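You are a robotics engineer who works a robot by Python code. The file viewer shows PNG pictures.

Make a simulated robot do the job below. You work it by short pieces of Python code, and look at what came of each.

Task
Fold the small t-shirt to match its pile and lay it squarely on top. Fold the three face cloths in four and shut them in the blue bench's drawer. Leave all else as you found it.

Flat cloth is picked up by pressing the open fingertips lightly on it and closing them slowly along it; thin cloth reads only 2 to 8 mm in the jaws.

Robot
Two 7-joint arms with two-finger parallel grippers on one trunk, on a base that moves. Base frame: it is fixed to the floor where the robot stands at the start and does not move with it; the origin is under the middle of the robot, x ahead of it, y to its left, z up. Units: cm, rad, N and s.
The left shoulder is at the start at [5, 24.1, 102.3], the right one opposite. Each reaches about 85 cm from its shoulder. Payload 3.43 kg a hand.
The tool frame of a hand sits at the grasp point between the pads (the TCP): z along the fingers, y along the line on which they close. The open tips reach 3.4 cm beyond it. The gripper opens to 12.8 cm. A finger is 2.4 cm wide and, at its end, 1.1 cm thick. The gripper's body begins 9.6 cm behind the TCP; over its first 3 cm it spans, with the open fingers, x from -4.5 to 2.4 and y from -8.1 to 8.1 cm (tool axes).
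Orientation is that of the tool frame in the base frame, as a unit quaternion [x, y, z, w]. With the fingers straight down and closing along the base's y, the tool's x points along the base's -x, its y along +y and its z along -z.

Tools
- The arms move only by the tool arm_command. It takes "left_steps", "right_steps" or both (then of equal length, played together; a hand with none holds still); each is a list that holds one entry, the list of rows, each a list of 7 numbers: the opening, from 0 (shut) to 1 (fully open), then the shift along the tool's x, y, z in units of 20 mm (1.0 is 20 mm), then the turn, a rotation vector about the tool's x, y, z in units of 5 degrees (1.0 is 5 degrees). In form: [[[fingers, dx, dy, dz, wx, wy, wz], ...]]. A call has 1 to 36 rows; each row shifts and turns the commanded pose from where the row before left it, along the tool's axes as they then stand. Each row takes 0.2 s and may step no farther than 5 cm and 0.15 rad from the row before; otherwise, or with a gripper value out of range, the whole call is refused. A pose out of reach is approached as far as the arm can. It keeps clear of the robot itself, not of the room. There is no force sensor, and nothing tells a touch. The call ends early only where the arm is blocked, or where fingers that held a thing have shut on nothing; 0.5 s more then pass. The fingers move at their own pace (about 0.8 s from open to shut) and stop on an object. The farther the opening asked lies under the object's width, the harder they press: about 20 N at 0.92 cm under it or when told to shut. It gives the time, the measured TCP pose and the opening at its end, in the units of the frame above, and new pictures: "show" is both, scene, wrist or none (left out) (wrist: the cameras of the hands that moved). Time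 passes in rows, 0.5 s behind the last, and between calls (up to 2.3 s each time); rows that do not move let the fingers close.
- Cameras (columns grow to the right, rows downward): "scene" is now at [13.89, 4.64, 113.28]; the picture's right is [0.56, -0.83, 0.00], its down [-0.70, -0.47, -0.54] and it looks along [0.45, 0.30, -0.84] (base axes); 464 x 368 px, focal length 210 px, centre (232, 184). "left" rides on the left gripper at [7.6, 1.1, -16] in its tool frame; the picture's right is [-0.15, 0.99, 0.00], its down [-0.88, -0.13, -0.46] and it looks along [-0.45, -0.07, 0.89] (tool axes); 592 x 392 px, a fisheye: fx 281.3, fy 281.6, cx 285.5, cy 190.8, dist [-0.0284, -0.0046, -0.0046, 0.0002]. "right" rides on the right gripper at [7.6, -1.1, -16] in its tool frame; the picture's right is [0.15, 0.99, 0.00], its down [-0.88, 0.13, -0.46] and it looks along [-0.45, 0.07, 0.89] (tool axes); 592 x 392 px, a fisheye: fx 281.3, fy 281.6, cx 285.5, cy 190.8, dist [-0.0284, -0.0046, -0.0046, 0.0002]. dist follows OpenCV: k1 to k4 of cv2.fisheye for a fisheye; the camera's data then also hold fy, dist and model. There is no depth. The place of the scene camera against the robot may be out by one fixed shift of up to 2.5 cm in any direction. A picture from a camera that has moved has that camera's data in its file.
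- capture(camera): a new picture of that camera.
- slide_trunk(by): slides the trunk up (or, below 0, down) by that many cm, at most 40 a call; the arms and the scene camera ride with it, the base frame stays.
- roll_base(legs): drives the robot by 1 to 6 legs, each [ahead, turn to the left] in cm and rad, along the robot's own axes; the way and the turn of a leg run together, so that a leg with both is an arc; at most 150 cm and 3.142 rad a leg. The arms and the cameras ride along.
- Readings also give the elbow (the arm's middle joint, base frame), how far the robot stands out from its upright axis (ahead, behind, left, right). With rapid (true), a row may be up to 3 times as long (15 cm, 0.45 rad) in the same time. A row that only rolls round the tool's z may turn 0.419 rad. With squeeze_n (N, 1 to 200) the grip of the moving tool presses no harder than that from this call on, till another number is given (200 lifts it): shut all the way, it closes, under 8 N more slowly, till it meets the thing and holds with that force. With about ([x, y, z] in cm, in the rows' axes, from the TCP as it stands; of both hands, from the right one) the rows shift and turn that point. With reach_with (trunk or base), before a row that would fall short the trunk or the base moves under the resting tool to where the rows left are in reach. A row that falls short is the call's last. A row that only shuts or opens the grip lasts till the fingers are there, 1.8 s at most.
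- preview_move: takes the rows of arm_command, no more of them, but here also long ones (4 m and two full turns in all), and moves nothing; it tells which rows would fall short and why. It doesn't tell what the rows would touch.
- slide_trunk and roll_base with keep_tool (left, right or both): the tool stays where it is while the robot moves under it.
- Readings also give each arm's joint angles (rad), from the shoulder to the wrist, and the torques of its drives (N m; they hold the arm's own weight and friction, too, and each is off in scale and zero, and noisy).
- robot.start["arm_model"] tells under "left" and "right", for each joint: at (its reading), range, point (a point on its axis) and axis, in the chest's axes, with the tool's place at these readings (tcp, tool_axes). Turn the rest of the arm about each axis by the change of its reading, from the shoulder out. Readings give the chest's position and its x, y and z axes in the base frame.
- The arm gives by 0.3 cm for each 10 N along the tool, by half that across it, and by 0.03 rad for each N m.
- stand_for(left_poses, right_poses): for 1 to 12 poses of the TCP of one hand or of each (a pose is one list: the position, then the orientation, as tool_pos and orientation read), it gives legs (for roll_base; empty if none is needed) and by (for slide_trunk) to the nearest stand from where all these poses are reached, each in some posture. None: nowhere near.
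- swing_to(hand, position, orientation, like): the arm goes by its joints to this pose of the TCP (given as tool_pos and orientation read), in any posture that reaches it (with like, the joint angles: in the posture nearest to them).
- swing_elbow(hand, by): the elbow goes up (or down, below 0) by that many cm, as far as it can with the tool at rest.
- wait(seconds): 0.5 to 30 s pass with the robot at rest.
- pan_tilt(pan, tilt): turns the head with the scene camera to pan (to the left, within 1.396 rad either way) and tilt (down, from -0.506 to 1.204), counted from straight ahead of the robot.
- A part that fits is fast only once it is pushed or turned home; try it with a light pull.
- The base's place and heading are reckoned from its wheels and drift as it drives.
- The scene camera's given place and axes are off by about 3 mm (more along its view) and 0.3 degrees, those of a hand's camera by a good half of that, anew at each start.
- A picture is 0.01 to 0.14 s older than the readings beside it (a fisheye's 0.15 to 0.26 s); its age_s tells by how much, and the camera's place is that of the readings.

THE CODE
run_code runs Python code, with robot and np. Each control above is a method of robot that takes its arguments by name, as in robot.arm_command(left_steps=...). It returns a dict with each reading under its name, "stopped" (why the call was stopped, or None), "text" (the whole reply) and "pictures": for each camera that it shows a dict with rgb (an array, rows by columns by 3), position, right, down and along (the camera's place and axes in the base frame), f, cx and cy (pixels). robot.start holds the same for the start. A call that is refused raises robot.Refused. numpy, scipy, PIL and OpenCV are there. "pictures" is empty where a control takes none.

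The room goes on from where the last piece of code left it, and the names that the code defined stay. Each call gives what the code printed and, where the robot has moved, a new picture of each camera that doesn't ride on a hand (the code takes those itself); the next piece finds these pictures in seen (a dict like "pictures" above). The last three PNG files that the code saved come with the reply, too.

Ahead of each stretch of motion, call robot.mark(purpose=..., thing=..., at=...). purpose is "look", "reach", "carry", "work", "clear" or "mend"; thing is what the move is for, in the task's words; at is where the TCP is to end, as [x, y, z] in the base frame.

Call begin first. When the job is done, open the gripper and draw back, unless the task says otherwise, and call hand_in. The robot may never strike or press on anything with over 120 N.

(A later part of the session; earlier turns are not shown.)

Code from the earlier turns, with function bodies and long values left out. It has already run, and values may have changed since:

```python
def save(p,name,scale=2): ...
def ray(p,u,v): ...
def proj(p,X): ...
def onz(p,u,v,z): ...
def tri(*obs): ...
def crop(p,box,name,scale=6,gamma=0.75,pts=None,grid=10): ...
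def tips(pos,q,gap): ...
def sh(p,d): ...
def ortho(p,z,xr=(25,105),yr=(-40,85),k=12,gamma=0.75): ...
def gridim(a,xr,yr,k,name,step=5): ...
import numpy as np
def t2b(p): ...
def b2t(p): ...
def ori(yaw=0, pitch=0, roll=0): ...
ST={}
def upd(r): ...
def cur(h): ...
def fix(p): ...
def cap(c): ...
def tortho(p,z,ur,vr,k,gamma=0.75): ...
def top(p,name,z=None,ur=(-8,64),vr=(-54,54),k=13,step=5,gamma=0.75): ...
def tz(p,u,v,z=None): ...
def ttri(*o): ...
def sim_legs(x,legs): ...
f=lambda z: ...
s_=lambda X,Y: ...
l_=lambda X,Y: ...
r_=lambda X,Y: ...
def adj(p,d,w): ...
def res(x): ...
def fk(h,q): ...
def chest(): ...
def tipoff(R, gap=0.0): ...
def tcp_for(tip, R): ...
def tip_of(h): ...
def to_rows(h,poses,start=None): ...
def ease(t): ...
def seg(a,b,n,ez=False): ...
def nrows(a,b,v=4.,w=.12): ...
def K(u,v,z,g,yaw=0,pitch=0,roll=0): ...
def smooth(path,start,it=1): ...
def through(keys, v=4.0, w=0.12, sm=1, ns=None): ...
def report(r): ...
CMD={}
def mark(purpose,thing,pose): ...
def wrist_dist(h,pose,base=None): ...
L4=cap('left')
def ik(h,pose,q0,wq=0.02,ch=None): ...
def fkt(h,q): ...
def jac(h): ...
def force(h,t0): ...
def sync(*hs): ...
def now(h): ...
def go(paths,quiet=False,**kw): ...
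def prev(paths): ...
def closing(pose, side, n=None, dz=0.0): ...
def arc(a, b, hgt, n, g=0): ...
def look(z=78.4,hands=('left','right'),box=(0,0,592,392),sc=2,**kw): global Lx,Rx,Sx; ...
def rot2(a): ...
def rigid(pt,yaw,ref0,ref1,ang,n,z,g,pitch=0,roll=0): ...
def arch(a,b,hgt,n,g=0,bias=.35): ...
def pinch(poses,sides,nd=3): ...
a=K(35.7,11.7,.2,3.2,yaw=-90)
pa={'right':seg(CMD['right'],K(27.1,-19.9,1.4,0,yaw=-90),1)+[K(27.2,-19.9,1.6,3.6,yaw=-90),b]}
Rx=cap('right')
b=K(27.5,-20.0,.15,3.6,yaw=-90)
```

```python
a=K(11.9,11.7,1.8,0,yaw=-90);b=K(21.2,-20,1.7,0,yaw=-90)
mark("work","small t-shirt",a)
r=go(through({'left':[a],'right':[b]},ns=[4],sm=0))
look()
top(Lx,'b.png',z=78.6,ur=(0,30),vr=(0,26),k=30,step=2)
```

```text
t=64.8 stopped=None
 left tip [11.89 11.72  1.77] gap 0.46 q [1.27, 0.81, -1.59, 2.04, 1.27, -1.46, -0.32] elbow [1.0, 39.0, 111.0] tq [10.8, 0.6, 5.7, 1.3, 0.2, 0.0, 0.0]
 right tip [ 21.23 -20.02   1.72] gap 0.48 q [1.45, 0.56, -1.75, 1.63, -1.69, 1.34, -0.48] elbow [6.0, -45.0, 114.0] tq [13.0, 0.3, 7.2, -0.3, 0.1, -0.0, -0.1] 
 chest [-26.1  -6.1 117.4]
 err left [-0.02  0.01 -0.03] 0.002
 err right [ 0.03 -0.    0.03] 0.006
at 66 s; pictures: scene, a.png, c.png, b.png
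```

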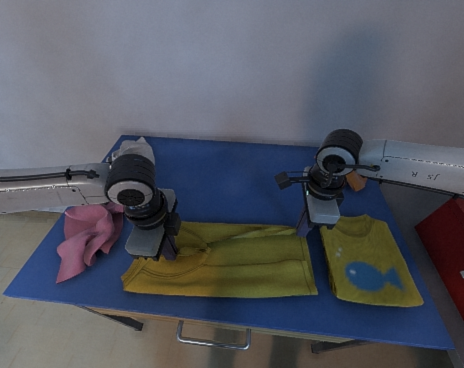

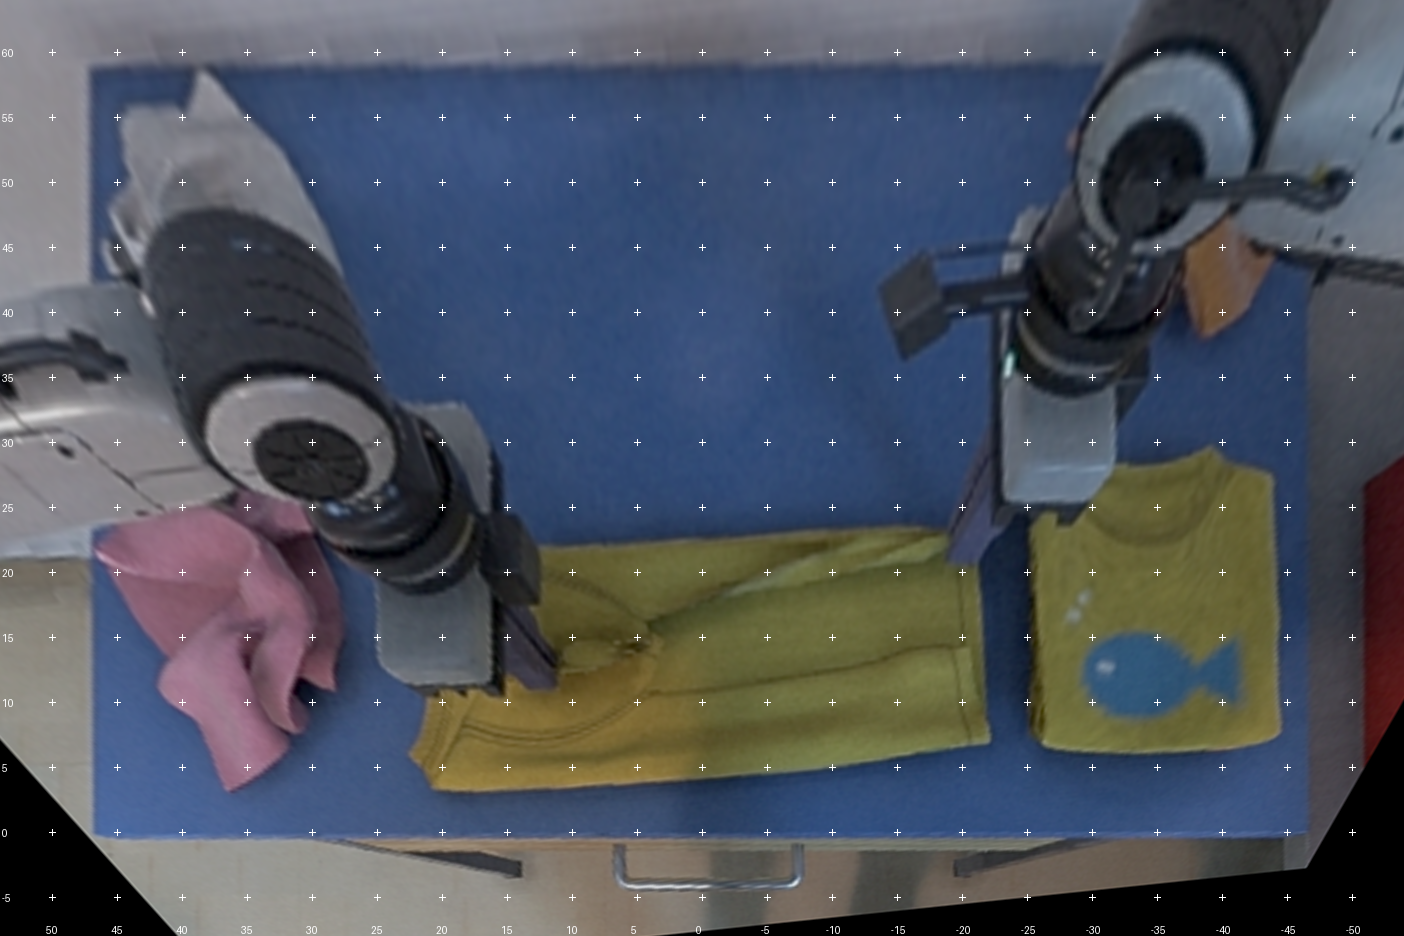

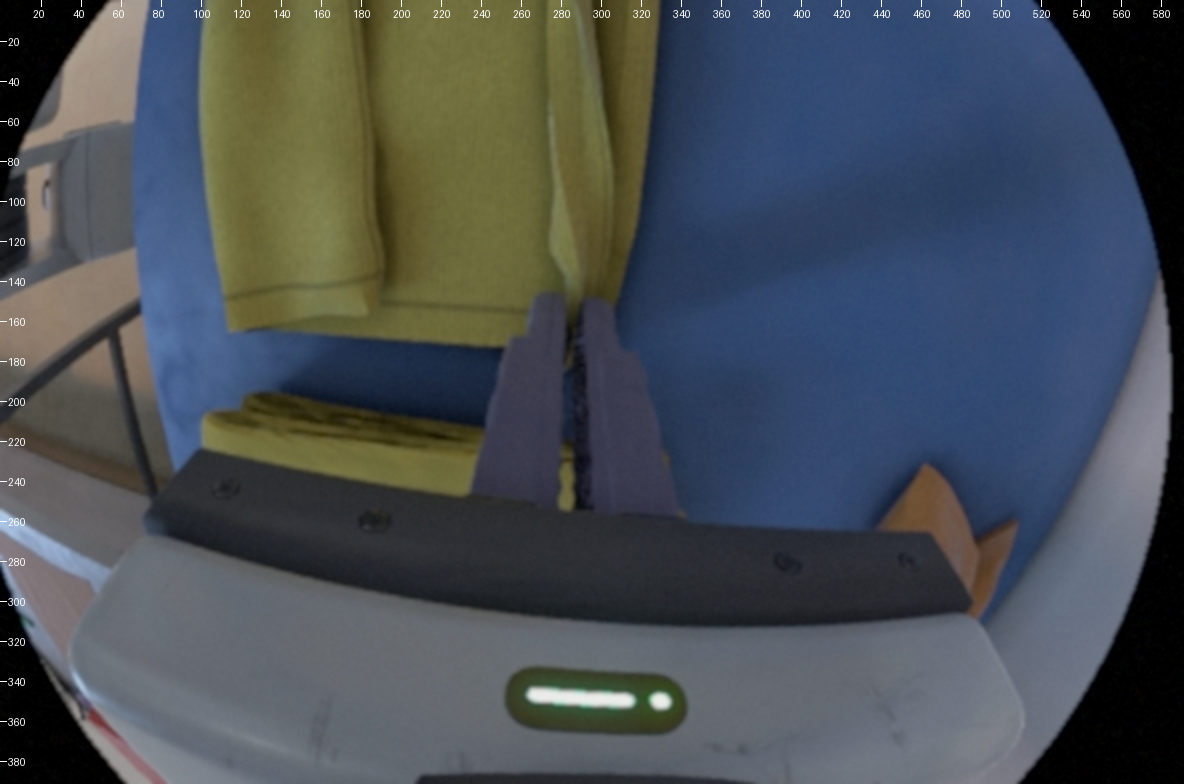

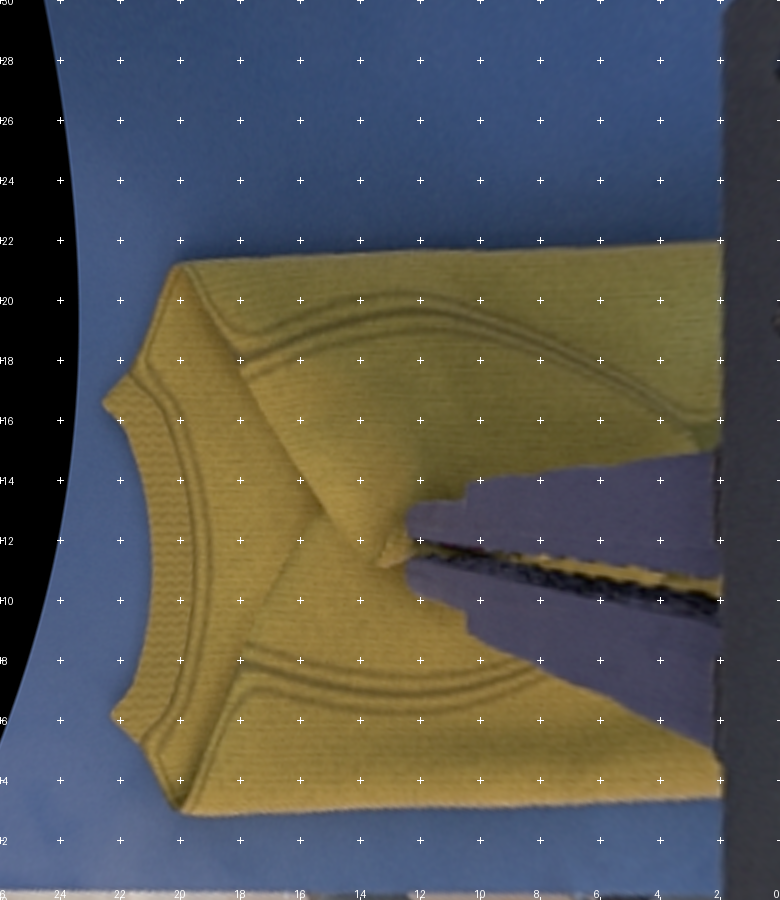

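```python
def release(h,d,z,gap,length,up=3.5,z2=None,n=6):
    # open with the trailing finger still, comb along d (bench u,v unit vector), then rise
    p,R,_=CMD[h];t=b2t(p+R.apply([0,0,3.4]));d=np.array(d,float);z2=z if z2 is None else z2
    f=lambda s,zz,g:(tcp_for((t[0]+d[0]*s,t[1]+d[1]*s,zz),R),R,g)
    s0=(gap-.5)/2
    o=[f(0,z,1.3),f(s0*.5,z,gap),f(s0,z,gap)]
    for i in range(1,n+1):o.append(f(s0+(length-s0)*i/n,z+(z2-z)*i/n,gap))
    o+=[f(length+.5,z2+up*.3,gap),f(length+.7,z2+up*.7,gap),f(length+.7,z2+up,gap)]
    return o
pa={'left':release('left',(-1,0),1.6,2.0,5.6,z2=1.8),'right':release('right',(-1,0),1.6,2.0,5.2,z2=1.35)}
mark("clear","small t-shirt",pa['left'][-1])
r=go(pa);look()
```

```text
t=68.5 stopped=None
 left tip [ 5.52 11.68  5.16] gap 1.96 q [1.28, 0.89, -1.56, 2.31, 1.3, -1.54, -0.16] elbow [-1.0, 41.0, 112.0] tq [9.7, 0.7, 6.0, 1.3, -0.0, 0.0, 0.1]
 right tip [ 15.33 -20.01   4.84] gap 1.98 q [1.52, 0.65, -1.76, 1.91, -1.68, 1.38, -0.3] elbow [5.0, -47.0, 116.0] tq [11.5, -0.2, 6.9, -0.5, 0.1, -0.0, -0.0] 
 chest [-26.   -6.2 117.4]
 err left [-0.08 -0.03 -0.14] 0.002
 err right [ 0.03  0.   -0.01] 0.003
at 68 s; pictures: scene, a.png, b.png, c.png
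```

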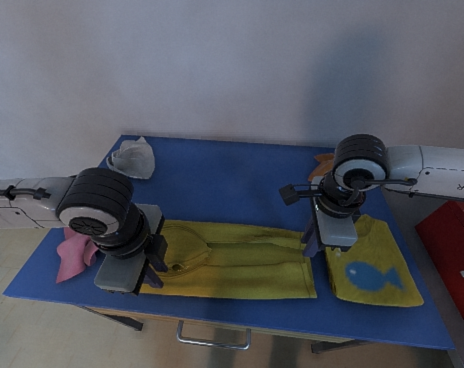

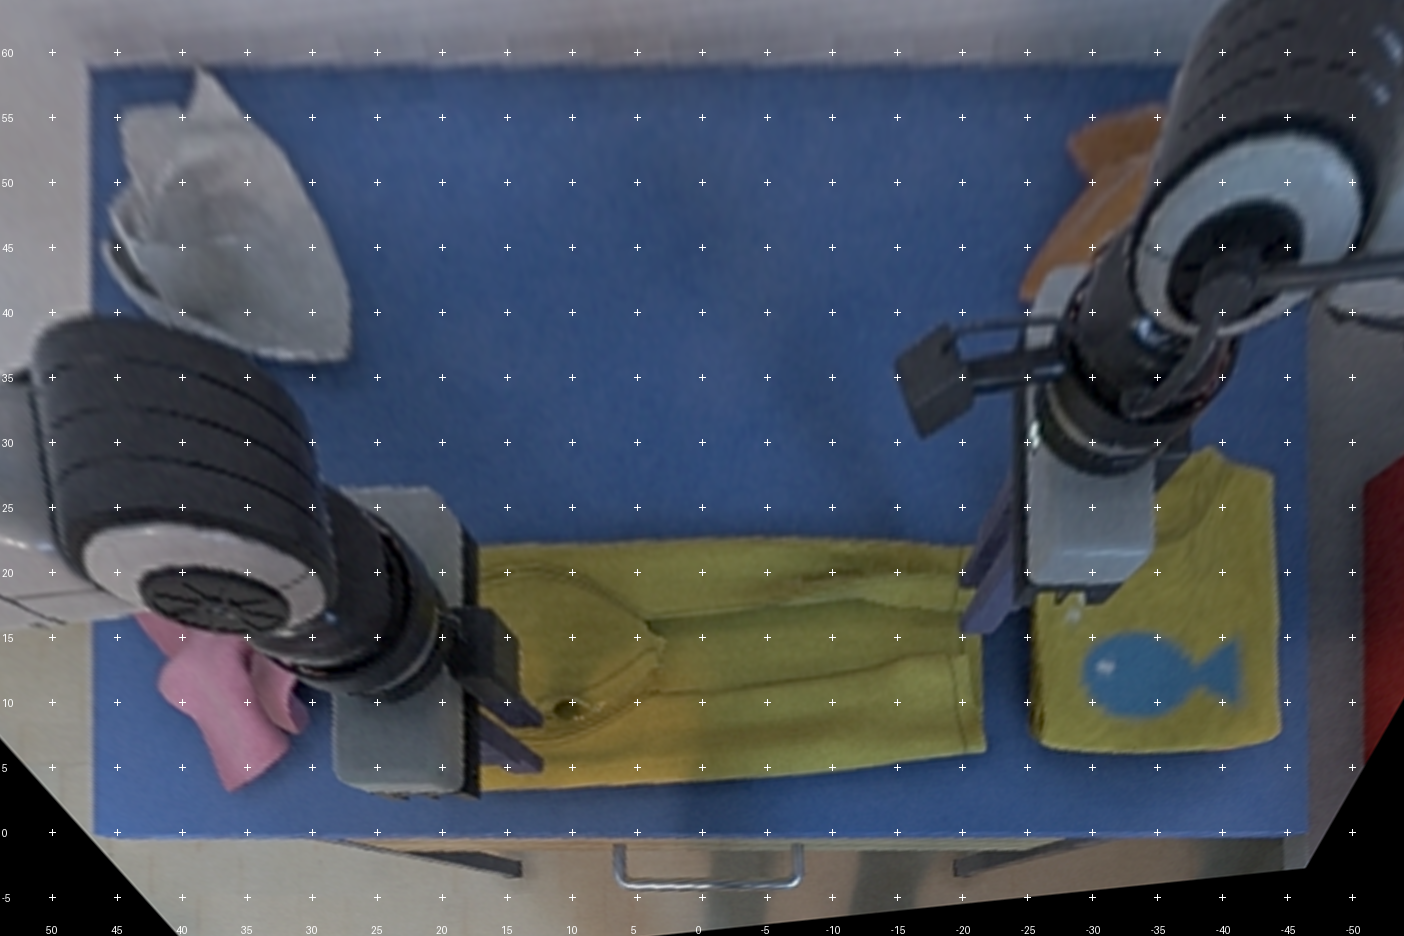

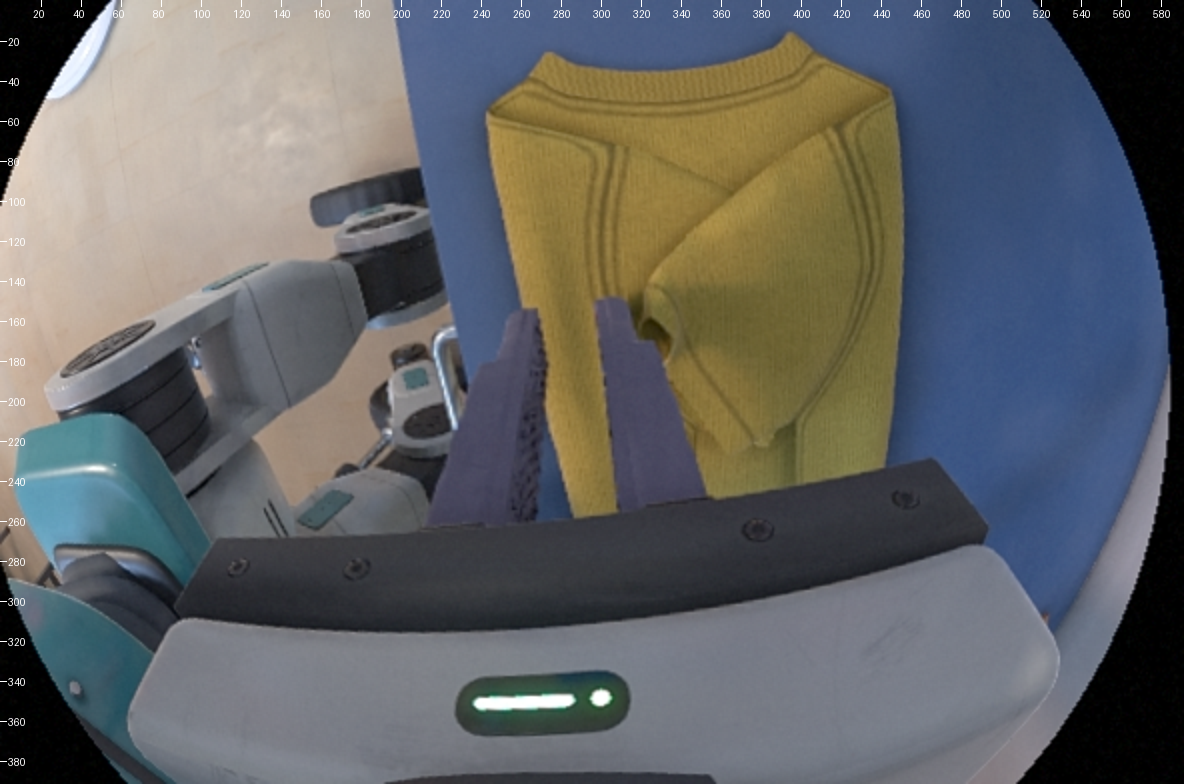

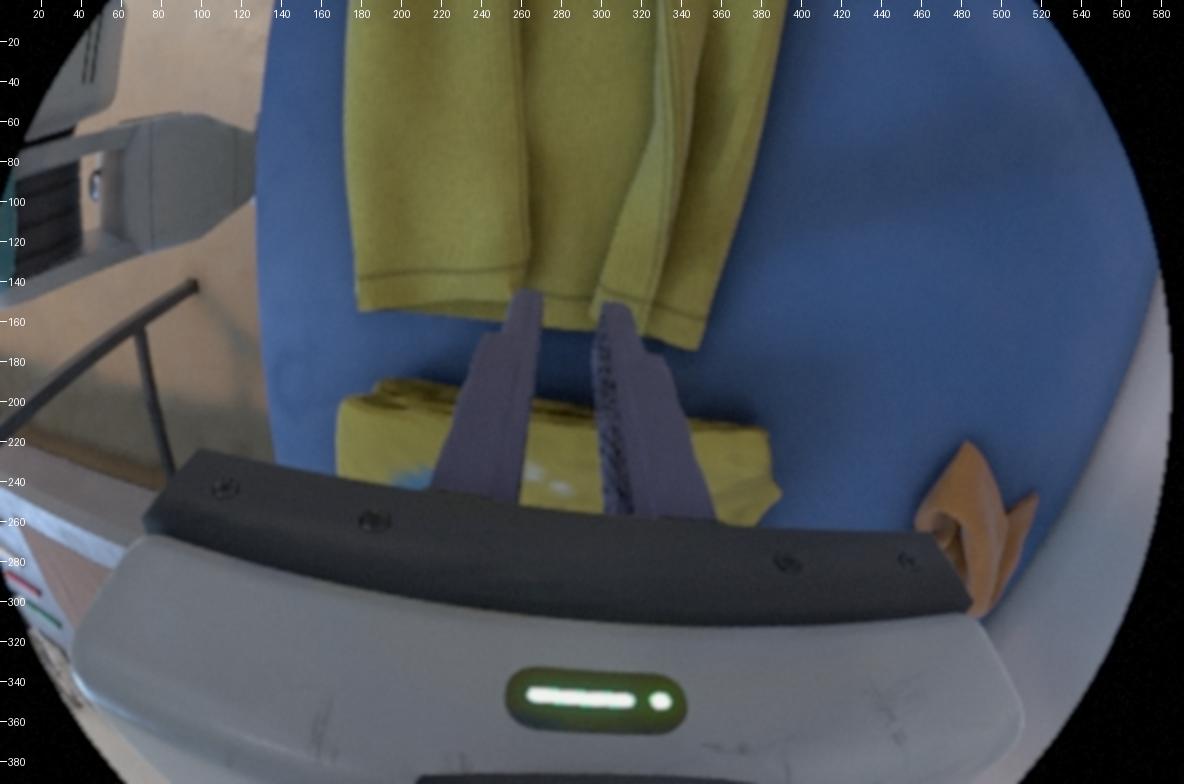

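```python
crop(Rx,(240,0,410,190),'c.png',6,gamma=.6)
crop(Sx,(190,210,330,310),'b.png',10,gamma=.6)
top(Rx,'a.png',z=78.9,ur=(4,26),vr=(-25,0),k=40,step=1,gamma=.6)
```

```text
at 68 s; pictures: c.png, b.png, a.png
```

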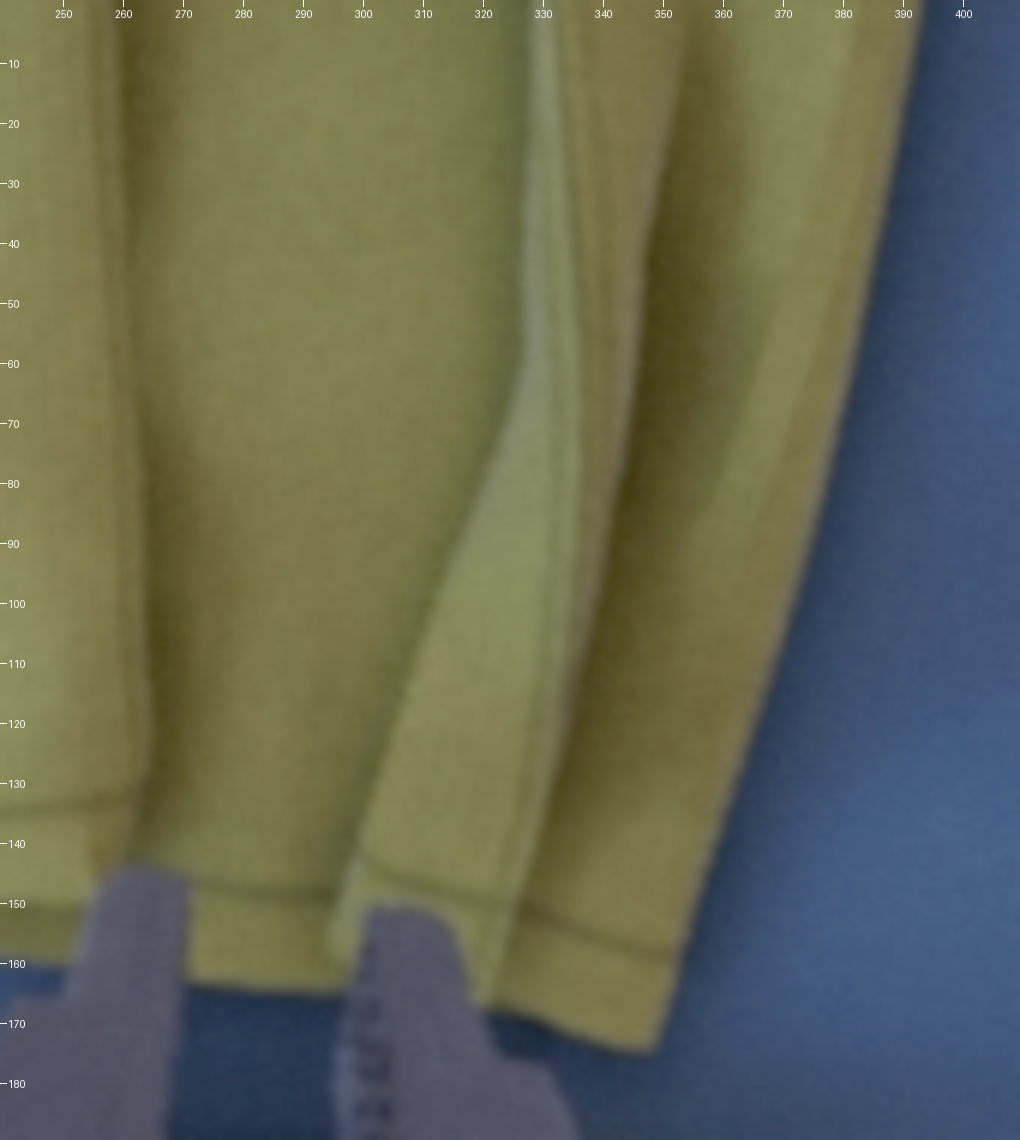

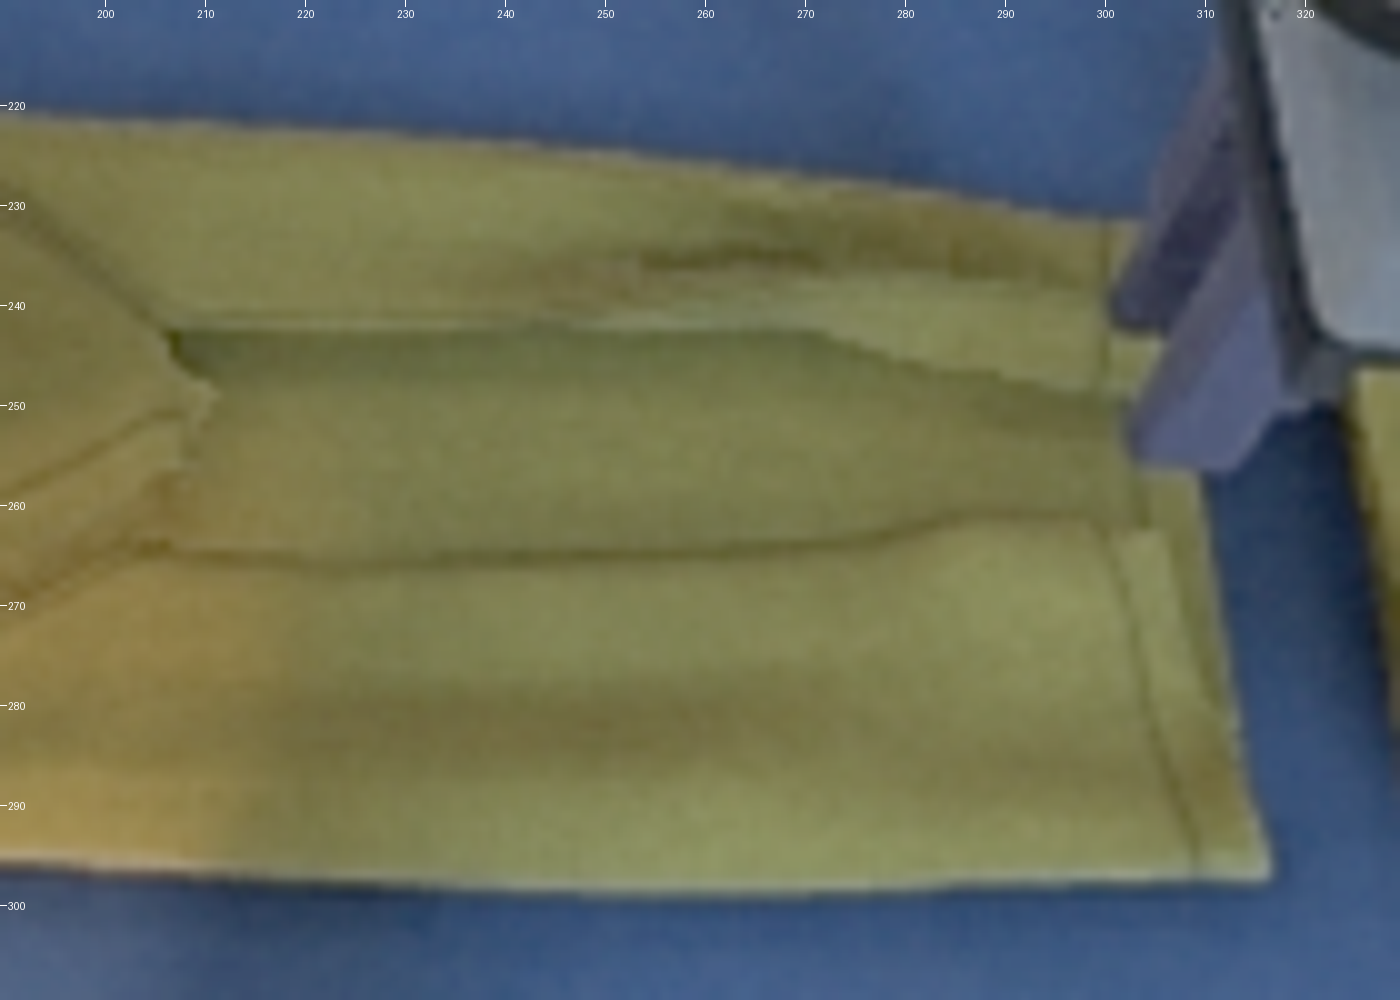

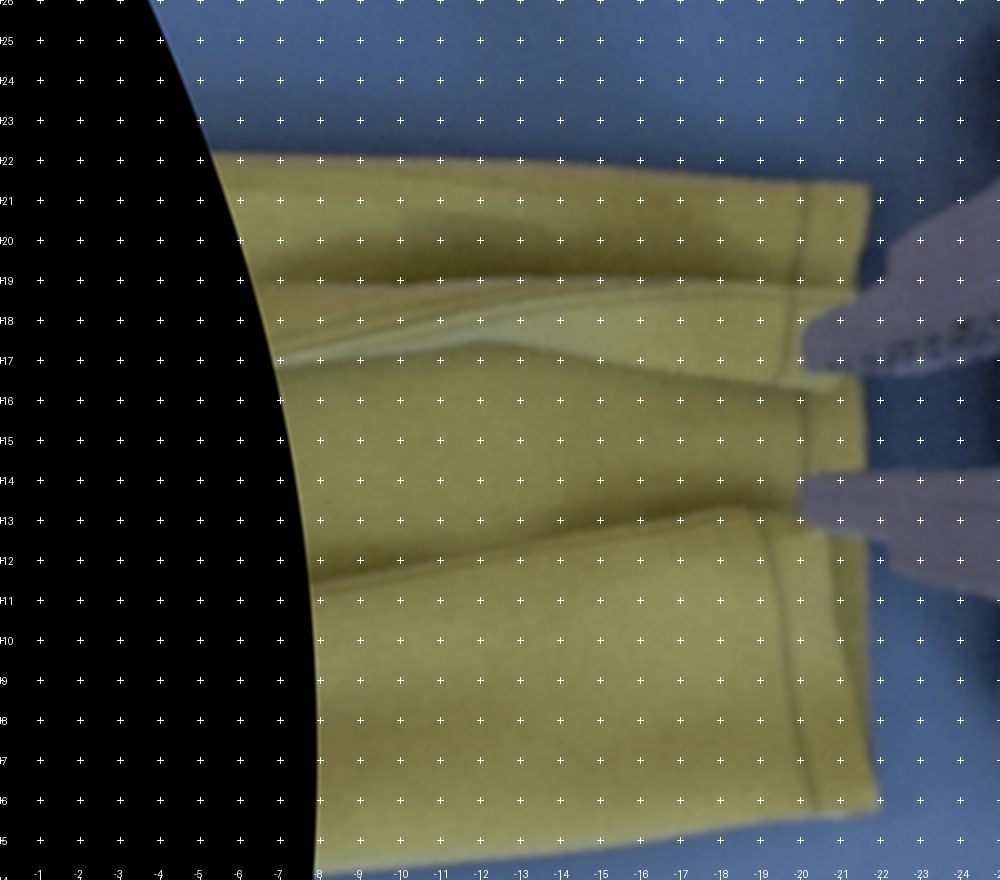

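```python
def rob(X): 
    c,A=chest();return (A.T@(X-c)+[0,0,c[2]]).round(1)
def ony(p,u,v,y):
    o,d=ray(p,u,v);c,A=chest();n=A[:,1];return rob(o+d*((y-(o-c)@n)/(d@n)))
for uv in[(62,218),(80,245),(105,272),(176,140),(150,190),(85,190),(75,320),(50,295)]:
    print(uv,[ony(Lx,*uv,y).tolist() for y in(0,8,14)])
print('hip',rob(tri((Lx,50,175),(L4,48,179))[0]))
for uv in[(60,20),(62,50),(38,62),(127,80),(20,140)]:print(uv,[ony(Rx,*uv,y).tolist() for y in(0,-8,-14)])
```

```text
(62, 218) [[-38.6, 0.0, 50.0], [-16.1, 8.0, 66.5], [0.8, 14.0, 78.9]]
(80, 245) [[-16.9, -0.0, 64.8], [-1.2, 8.0, 76.6], [10.5, 14.0, 85.5]]
(105, 272) [[-2.7, 0.0, 73.6], [8.5, 8.0, 82.7], [16.9, 14.0, 89.5]]
(176, 140) [[-20.9, -0.0, -13.1], [-4.0, 8.0, 23.4], [8.7, 14.0, 50.7]]
(150, 190) [[-8.0, -0.0, 40.6], [4.9, 8.0, 60.1], [14.5, 14.0, 74.7]]
(85, 190) [[-43.8, -0.0, 29.9], [-19.6, 8.0, 52.8], [-1.5, 14.0, 69.9]]
(75, 320) [[-3.0, -0.0, 85.2], [8.3, 8.0, 90.6], [16.8, 14.0, 94.7]]
(50, 295) [[-14.3, -0.0, 80.9], [0.6, 8.0, 87.7], [11.7, 14.0, 92.7]]
hip [-54.1   9.9  35. ]
(60, 20) [[6.3, 0.0, 69.9], [49.0, -8.0, 110.2], [81.0, -14.0, 140.4]]
(62, 50) [[-106.6, -0.0, -42.4], [77.8, -8.0, 138.9], [216.2, -14.0, 274.8]]
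(38, 62) [[-672.5, -0.0, -482.9], [222.4, -8.0, 251.4], [893.5, -14.0, 802.1]]
(127, 80) [[73.5, -0.0, 156.1], [31.8, -8.0, 88.2], [0.6, -14.0, 37.2]]
(20, 140) [[63.0, 0.0, 117.6], [34.5, -8.0, 98.0], [13.2, -14.0, 83.3]]
at 68 s; pictures: none, as the robot has not moved
```

```python
sync()
a=K(12.1,18.5,.25,2.0,yaw=-90)
kl=[K(10.5,17,4,2.0,yaw=-90),a,a,a,a]
kr=[K(20.2,-10.5,4.5,0,yaw=-90),K(20.6,-9.3,1.55,0,yaw=-90),K(17.6,-13,1.3,0,yaw=-90),K(15.2,-19.5,1.25,0,yaw=-90),K(15.0,-19.8,1.25,0,yaw=-90)]
pa=through({'left':kl,'right':kr},ns=[3,3,3,5,1],sm=0)
pa['right']=smooth(pa['right'],CMD['right'],1)
mark("mend","small t-shirt",kr[-1])
r=go(pa);look(hands=('right',))
```

```text
t=71.9 stopped=None
 left tip [12.12 18.43  0.49] gap 1.99 q [1.24, 1.0, -1.59, 2.04, 1.28, -1.38, -0.52] elbow [-4.0, 43.0, 111.0] tq [8.9, 1.5, 4.9, -0.1, -0.5, -0.0, 0.1]
 right tip [ 14.94 -19.73   1.25] gap 0.00 q [1.44, 0.64, -1.79, 1.88, -1.76, 1.32, -0.29] elbow [5.0, -47.0, 114.0] tq [11.0, -0.2, 6.6, -0.2, 0.0, -0.0, -0.0] 
 chest [-26.1  -6.2 117.4]
 err left [ 0.04 -0.06  0.24] 0.003
 err right [-0.07  0.06  0.  ] 0.003
at 72 s; pictures: scene, a.png, c.png
```

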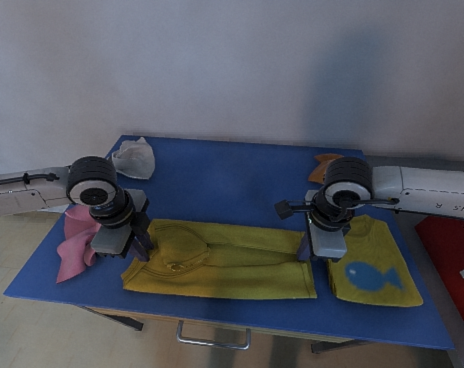

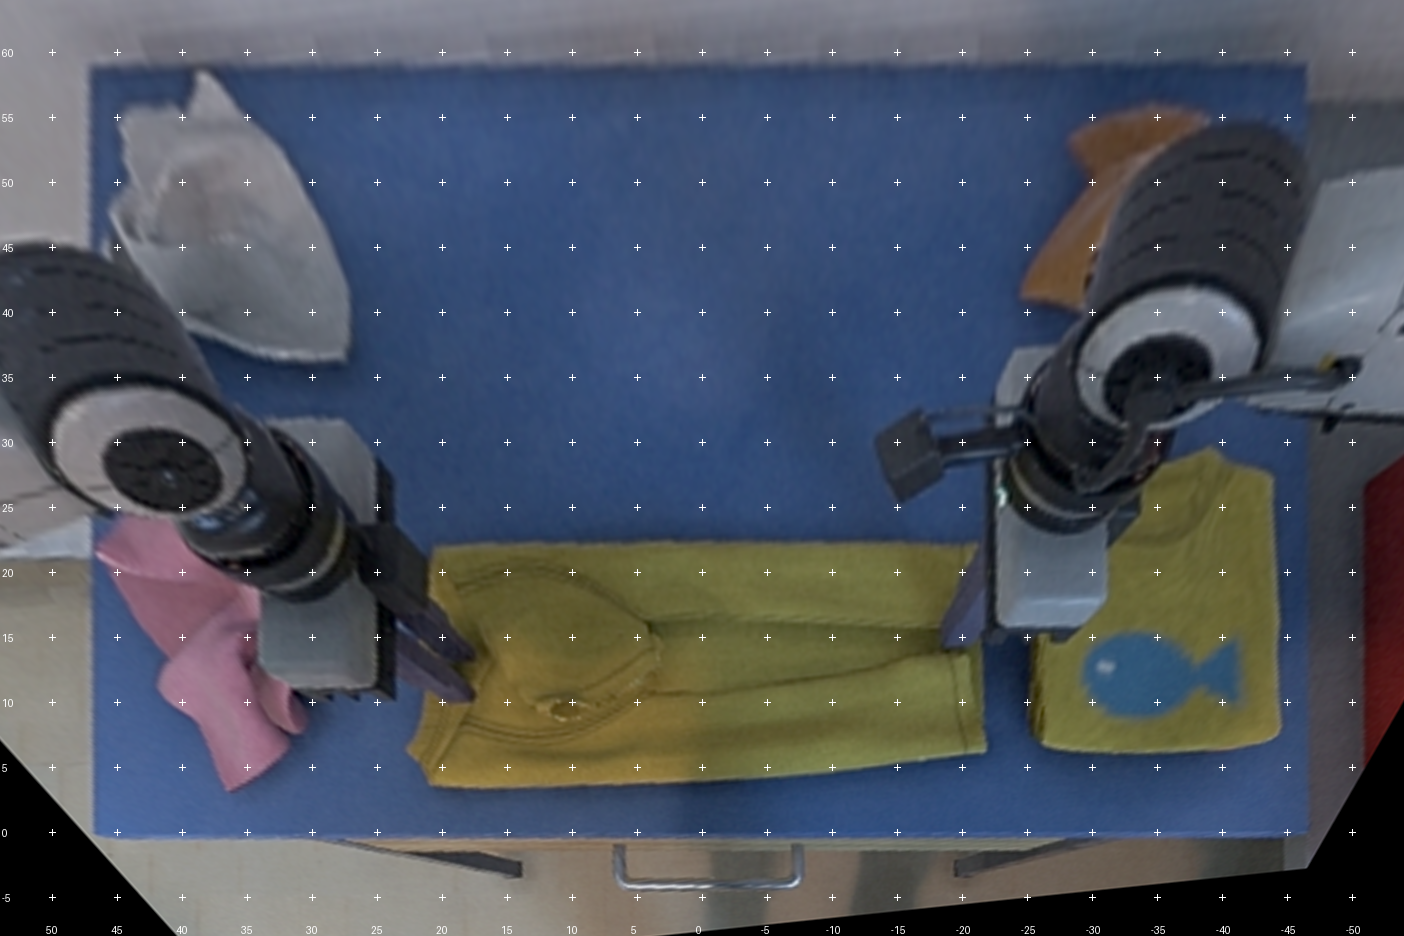

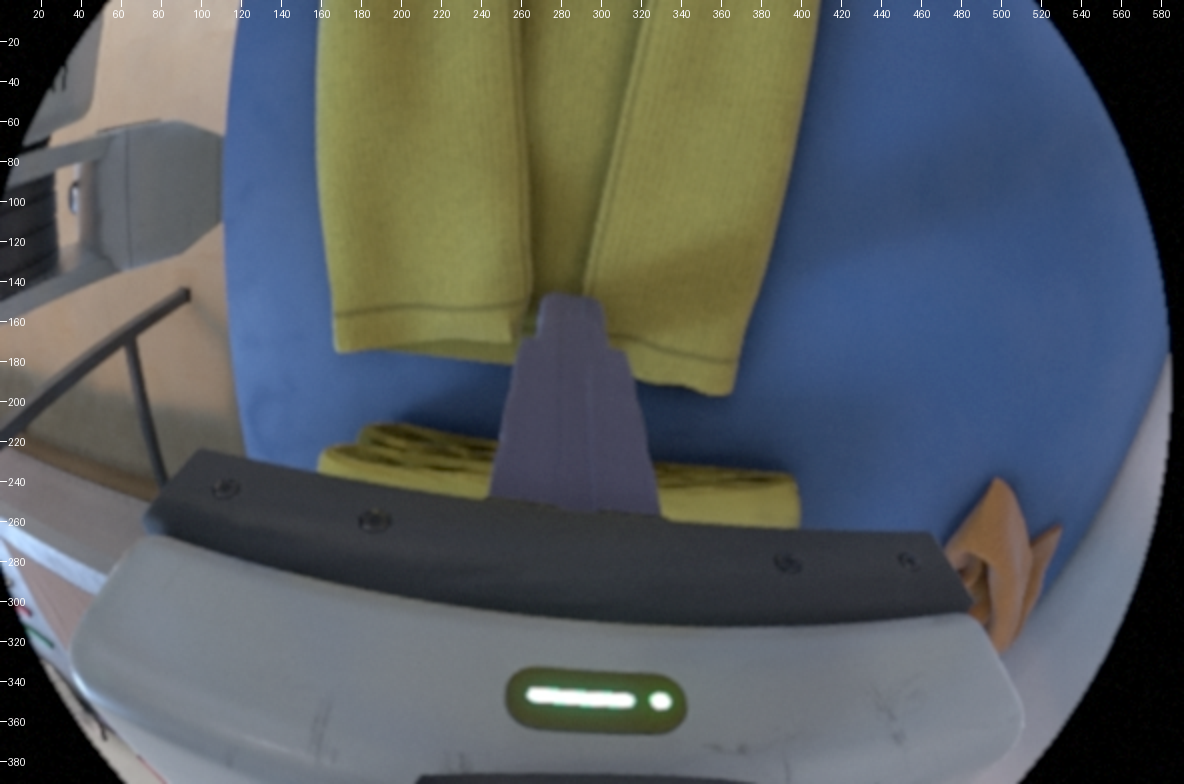

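```python
ref0=np.array([12.2,21.]);ref1=np.array([3.6,-6.]);ang=88.1;n=26
pL=np.array([12.1,18.5]);pR=np.array([14.7,-19.6])
pl=[CMD['left']]*2;pr=seg(CMD['right'],K(*pR,.3,0,yaw=-90),2)
for i in range(1,n+1):
    t=i/n;t=.6*t+.4*ease(t)
    ref=ref0+(ref1-ref0)*np.array([t**.9,t**2.3]);M=rot2(ang*t)
    a=ref+M@(pL-ref0);b=ref+M@(pR-ref0)
    pl.append(K(*a,.25,2.0,-90+ang*t));pr.append(K(*b,.3,0,-90+ang*t,pitch=38*ease(min(1,t*1.15))))
    if i%4==0:print((ref+M@(np.array([6,-21.7])-ref0)).round(1),(ref+M@(np.array([3.2,20.5])-ref0)).round(1),wrist_dist('right',pr[-1]),round(np.linalg.norm(pr[-1][0]-pr[-2][0]),1))
pa={'left':pl,'right':pr}
r=prev(pa)
if 'every row' in r['text']:
    mark("work","small t-shirt",pr[-1]);r=go(pa);look()
```

```text
[ 12.5 -22.3] [ 2.2 18.7] (45.1, array([ 47., -12., -12.])) 1.8
[ 21.4 -21.9] [ 1.5 15.5] (52.4, array([ 53.,  -7., -13.])) 2.1
[ 30.7 -20.1] [ 1.4 10.4] (58.2, array([ 56.,   0., -14.])) 1.9
[ 38.5 -17.5] [1.9 3.7] (60.7, array([ 56.,   5., -16.])) 1.3
[ 43.5 -15.2] [ 2.7 -4.2] (60.3, array([ 55.,   5., -17.])) 0.6
[ 45.7 -13.9] [  3.5 -11.8] (58.8, array([ 54.,   3., -17.])) 0.1
right hand would fall short: row 19 (row 19: the arm would meet the robot's body; short by 1.1 cm and 0.07 rad; another posture of the arm reaches the last pose; with reach_with the robot looks for a place from which the rows are in reach)
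at 72 s; pictures: scene
```

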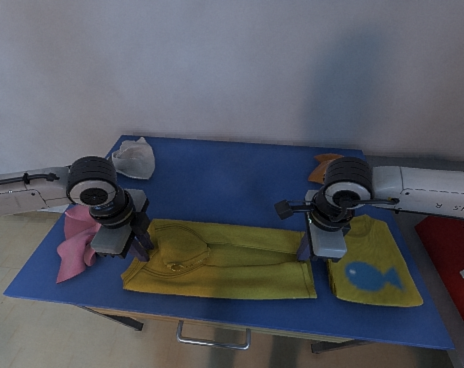

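```python
pl=[CMD['left']]*2;pr=seg(CMD['right'],K(*pR,.3,0,yaw=-90),2);n=28
for i in range(1,n+1):
    t=i/n;t=.6*t+.4*ease(t);M=rot2(ang*t)
    c=M@(np.array([6,-21.7])-ref0)
    vc=np.interp(t,[0,.15,.5,.65,.82,1],[-21.7,-22.4,-22.4,-21.8,-18.8,-13.9])
    ref=np.array([ref0[0]+(ref1[0]-ref0[0])*t**.9,vc-c[1]])
    a=ref+M@(pL-ref0);b=ref+M@(pR-ref0)
    pl.append(K(*a,.25,2.0,-90+ang*t));pr.append(K(*b,.3,0,-90+ang*t,pitch=40*ease(min(1,t*1.25))))
    if i%4==0:print(ref.round(1),(ref+c).round(1),wrist_dist('right',pr[-1]),round(np.linalg.norm(pr[-1][0]-pr[-2][0]),1))
pa={'left':pl,'right':pr}
r=prev(pa)
if 'every row' in r['text']:
    mark("work","small t-shirt",pr[-1]);r=go(pa);look()
```

```text
[11.  20.9] [ 12.  -22.2] (44.7, array([ 46., -12., -12.])) 1.6
[ 9.7 19.5] [ 20.  -22.4] (51.3, array([ 52.,  -7., -13.])) 1.9
[ 8.3 15.6] [ 28.7 -22.4] (56.3, array([ 55.,  -2., -14.])) 1.6
[6.9 9.3] [ 36.5 -22.1] (58.2, array([ 55.,   1., -16.])) 1.2
[5.6 3. ] [ 42.1 -20. ] (58.3, array([ 54.,   2., -18.])) 0.9
[ 4.4 -2.3] [ 45.1 -16.8] (58.0, array([ 54.,   2., -18.])) 0.8
[ 3.6 -6.3] [ 46.1 -13.9] (57.3, array([ 53.,   1., -18.])) 0.5
every row is in reach
t=78.5 stopped=None
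 left tip [ 6.19 -6.45  0.49] gap 1.95 q [1.07, 0.24, -1.5, 1.91, 1.09, -1.68, 1.59] elbow [6.0, 23.0, 103.0] tq [9.0, -2.2, 4.8, 1.4, 0.1, 0.4, 0.0]
 right tip [44.35 -5.23  0.62] gap 0.00 q [1.44, -0.1, -2.08, 0.85, -2.12, 0.85, -1.71] elbow [9.0, -25.0, 112.0] tq [12.2, -0.9, 4.9, -1.4, 0.1, -0.4, -0.1] 
 chest [-26.1  -6.1 117.4]
 err left [0.07 0.01 0.25] 0.007
 err right [ 0.08 -0.07  0.32] 0.007
at 78 s; pictures: scene, a.png, b.png, c.png
```

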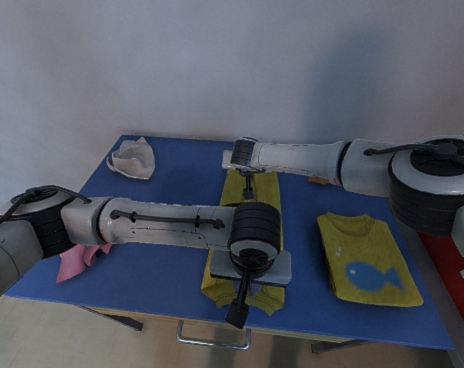

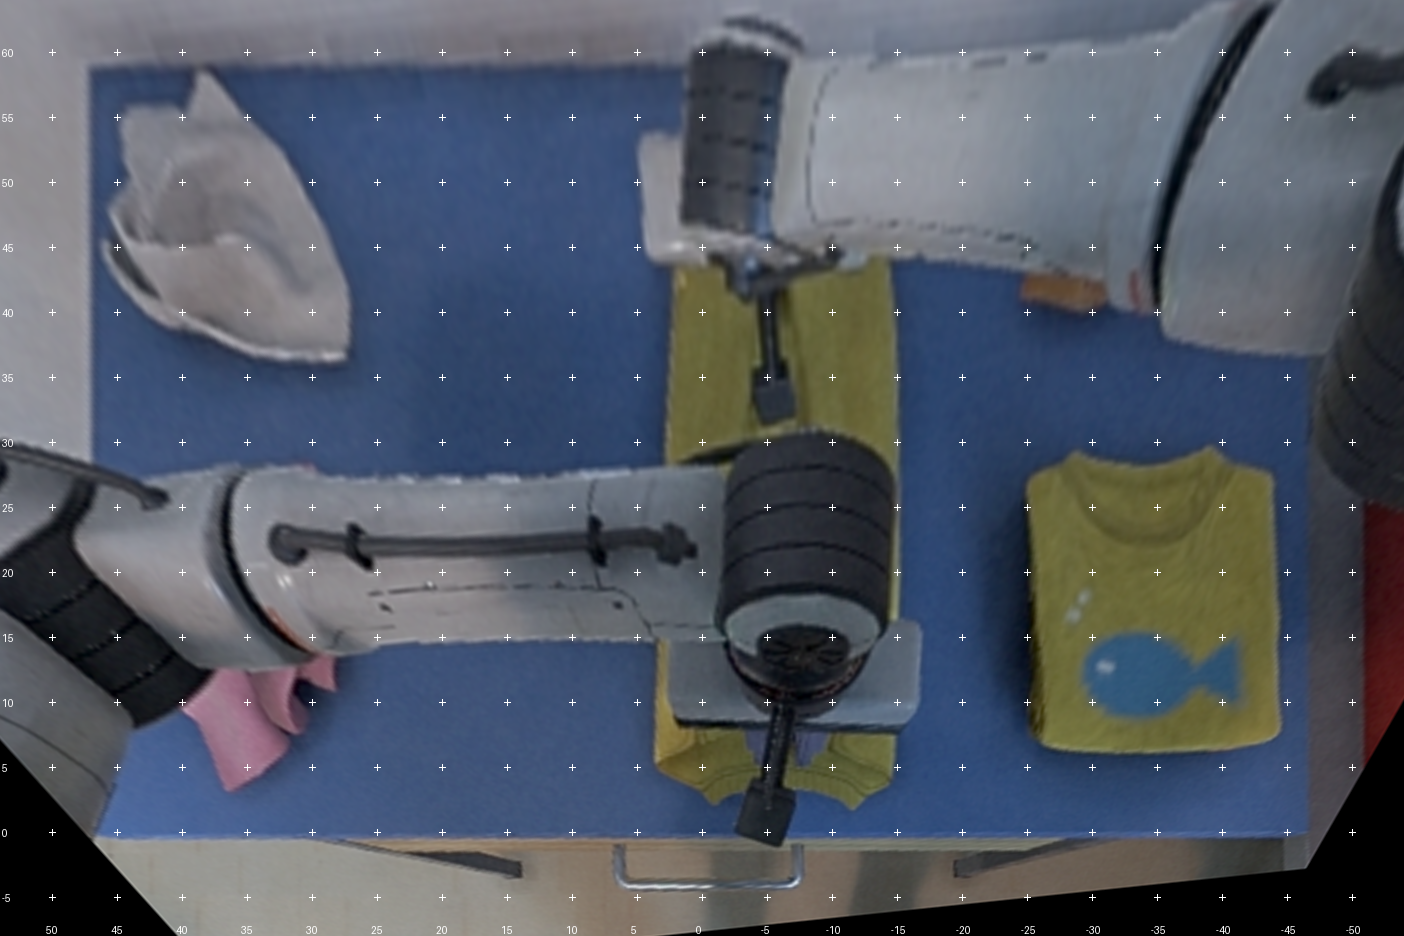

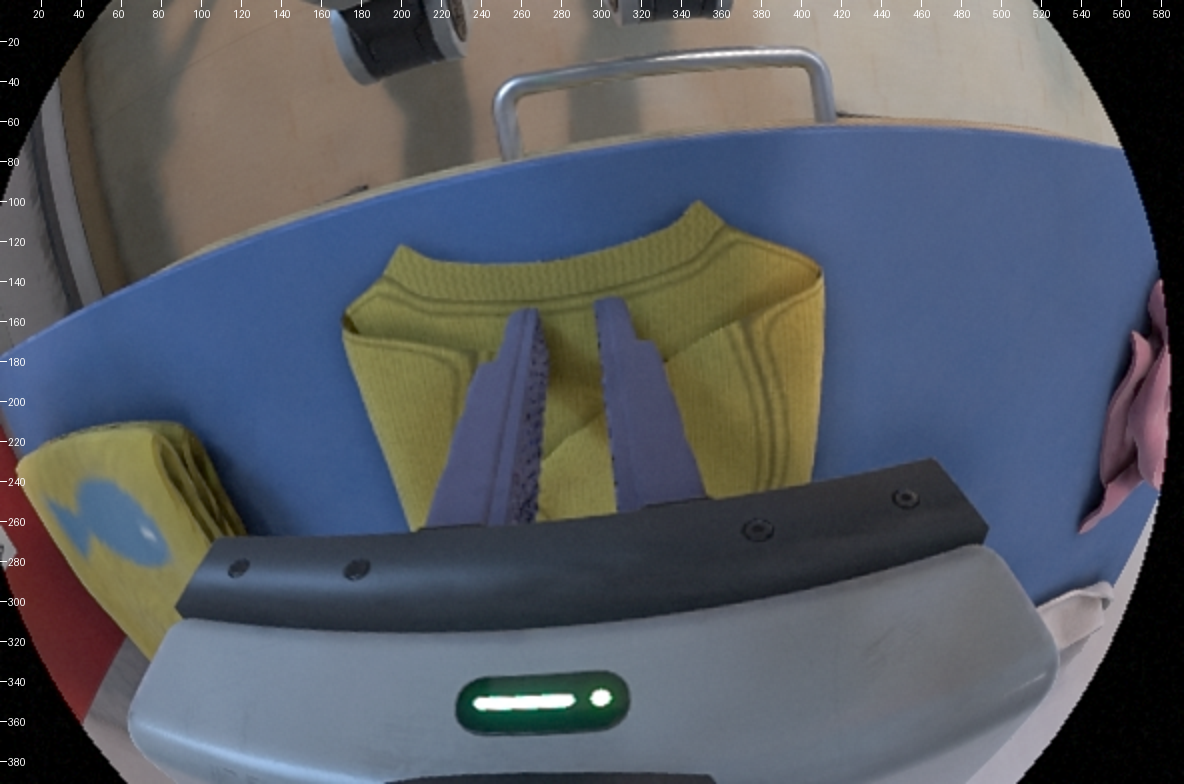

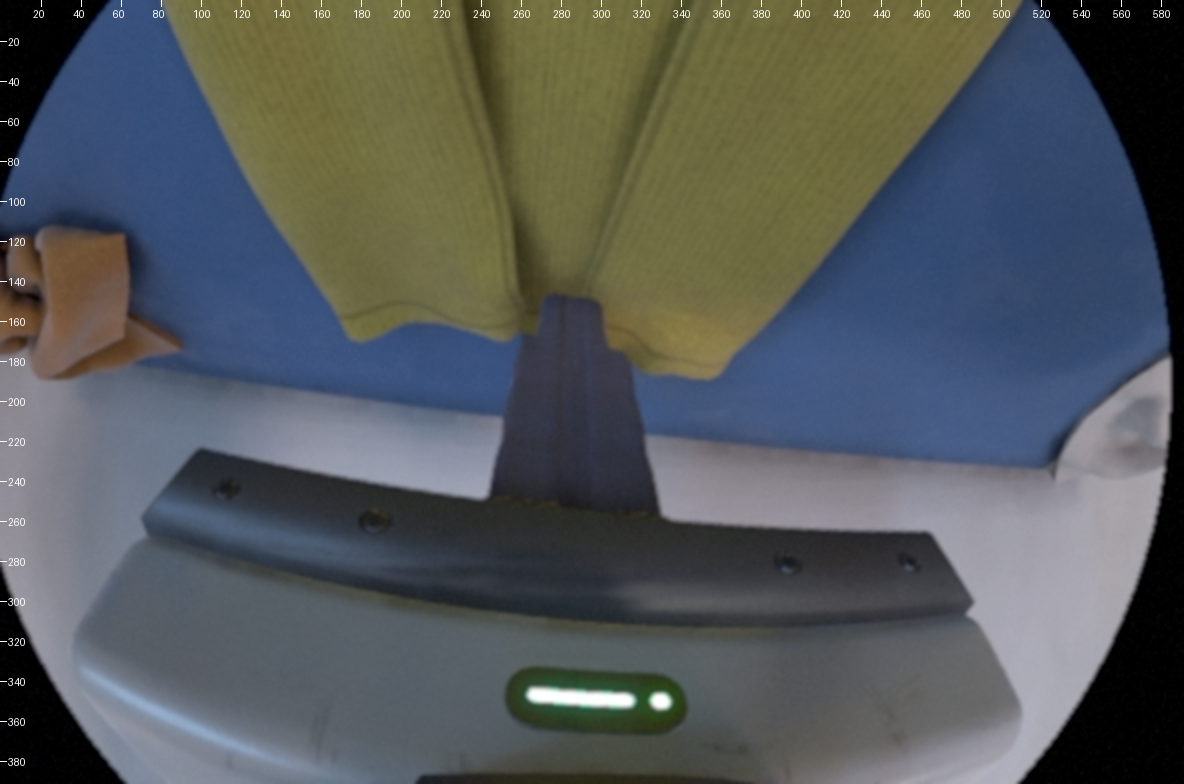

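```python
a=K(35.8,-1.0,5,4.2,yaw=-90,pitch=18);b=K(35.8,-10.8,5,4.2,yaw=-90,pitch=-18)
kl=[K(6.6,-6.3,3,2.0,yaw=-4),K(14,4,7,3,yaw=-45,pitch=5),a]
kr=[K(43.5,-5.6,3.2,0,yaw=-4,pitch=39),K(39,-12,6,3,yaw=-45,pitch=12),b]
pa=through({'left':kl,'right':kr},ns=[2,0,0],w=.14,sm=1)
print(wrist_dist('left',a),wrist_dist('right',b))
r=prev(pa)
if 'every row' in r['text']:
    mark("reach","small t-shirt",K(43.2,-1,.5,4,yaw=-90,pitch=18));r=go(pa)
    r=upd(robot.roll_base(legs=[[7.3,0]]));sync();report(r);print(ST['robot x, y, heading']);look()
```

```text
(58.6, array([62., 13., -9.])) (58.5, array([ 62., -13.,  -9.]))
every row is in reach
t=82.1 stopped=None
 left tip [35.84 -1.    5.05] gap 4.06 q [1.32, 0.14, -1.28, 0.7, 1.5, -1.39, -1.08] elbow [9.0, 21.0, 110.0] tq [17.1, -1.1, 4.3, 1.6, 0.2, 0.4, 0.1]
 right tip [ 35.78 -10.81   5.13] gap 4.04 q [1.42, 0.17, -1.56, 0.73, -1.38, 1.28, -1.06] elbow [10.0, -33.0, 113.0] tq [16.0, -0.3, 5.3, -0.4, 0.3, -0.2, -0.1] 
 chest [-26.1  -6.1 117.4]
 err left [0.05 0.02 0.05] 0.004
 err right [-0.02 -0.02  0.13] 0.004
t=83.4 stopped=None
 left tip [43.18 -0.92  5.02] gap 4.06 q [1.32, 0.15, -1.28, 0.71, 1.49, -1.39, -1.07] elbow [16.0, 21.0, 110.0] tq [16.8, -0.8, 4.6, 1.2, 0.3, 0.2, 0.0]
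 right tip [ 43.11 -10.76   5.04] gap 4.04 q [1.42, 0.17, -1.56, 0.72, -1.38, 1.29, -1.06] elbow [17.0, -33.0, 113.0] tq [16.2, 0.8, 5.0, -0.1, 0.3, -0.2, -0.1] 
 chest [-18.7  -6.2 117.4]
[22.46, 16.83, 0.122]
at 83 s; pictures: scene, a.png, b.png, c.png
```

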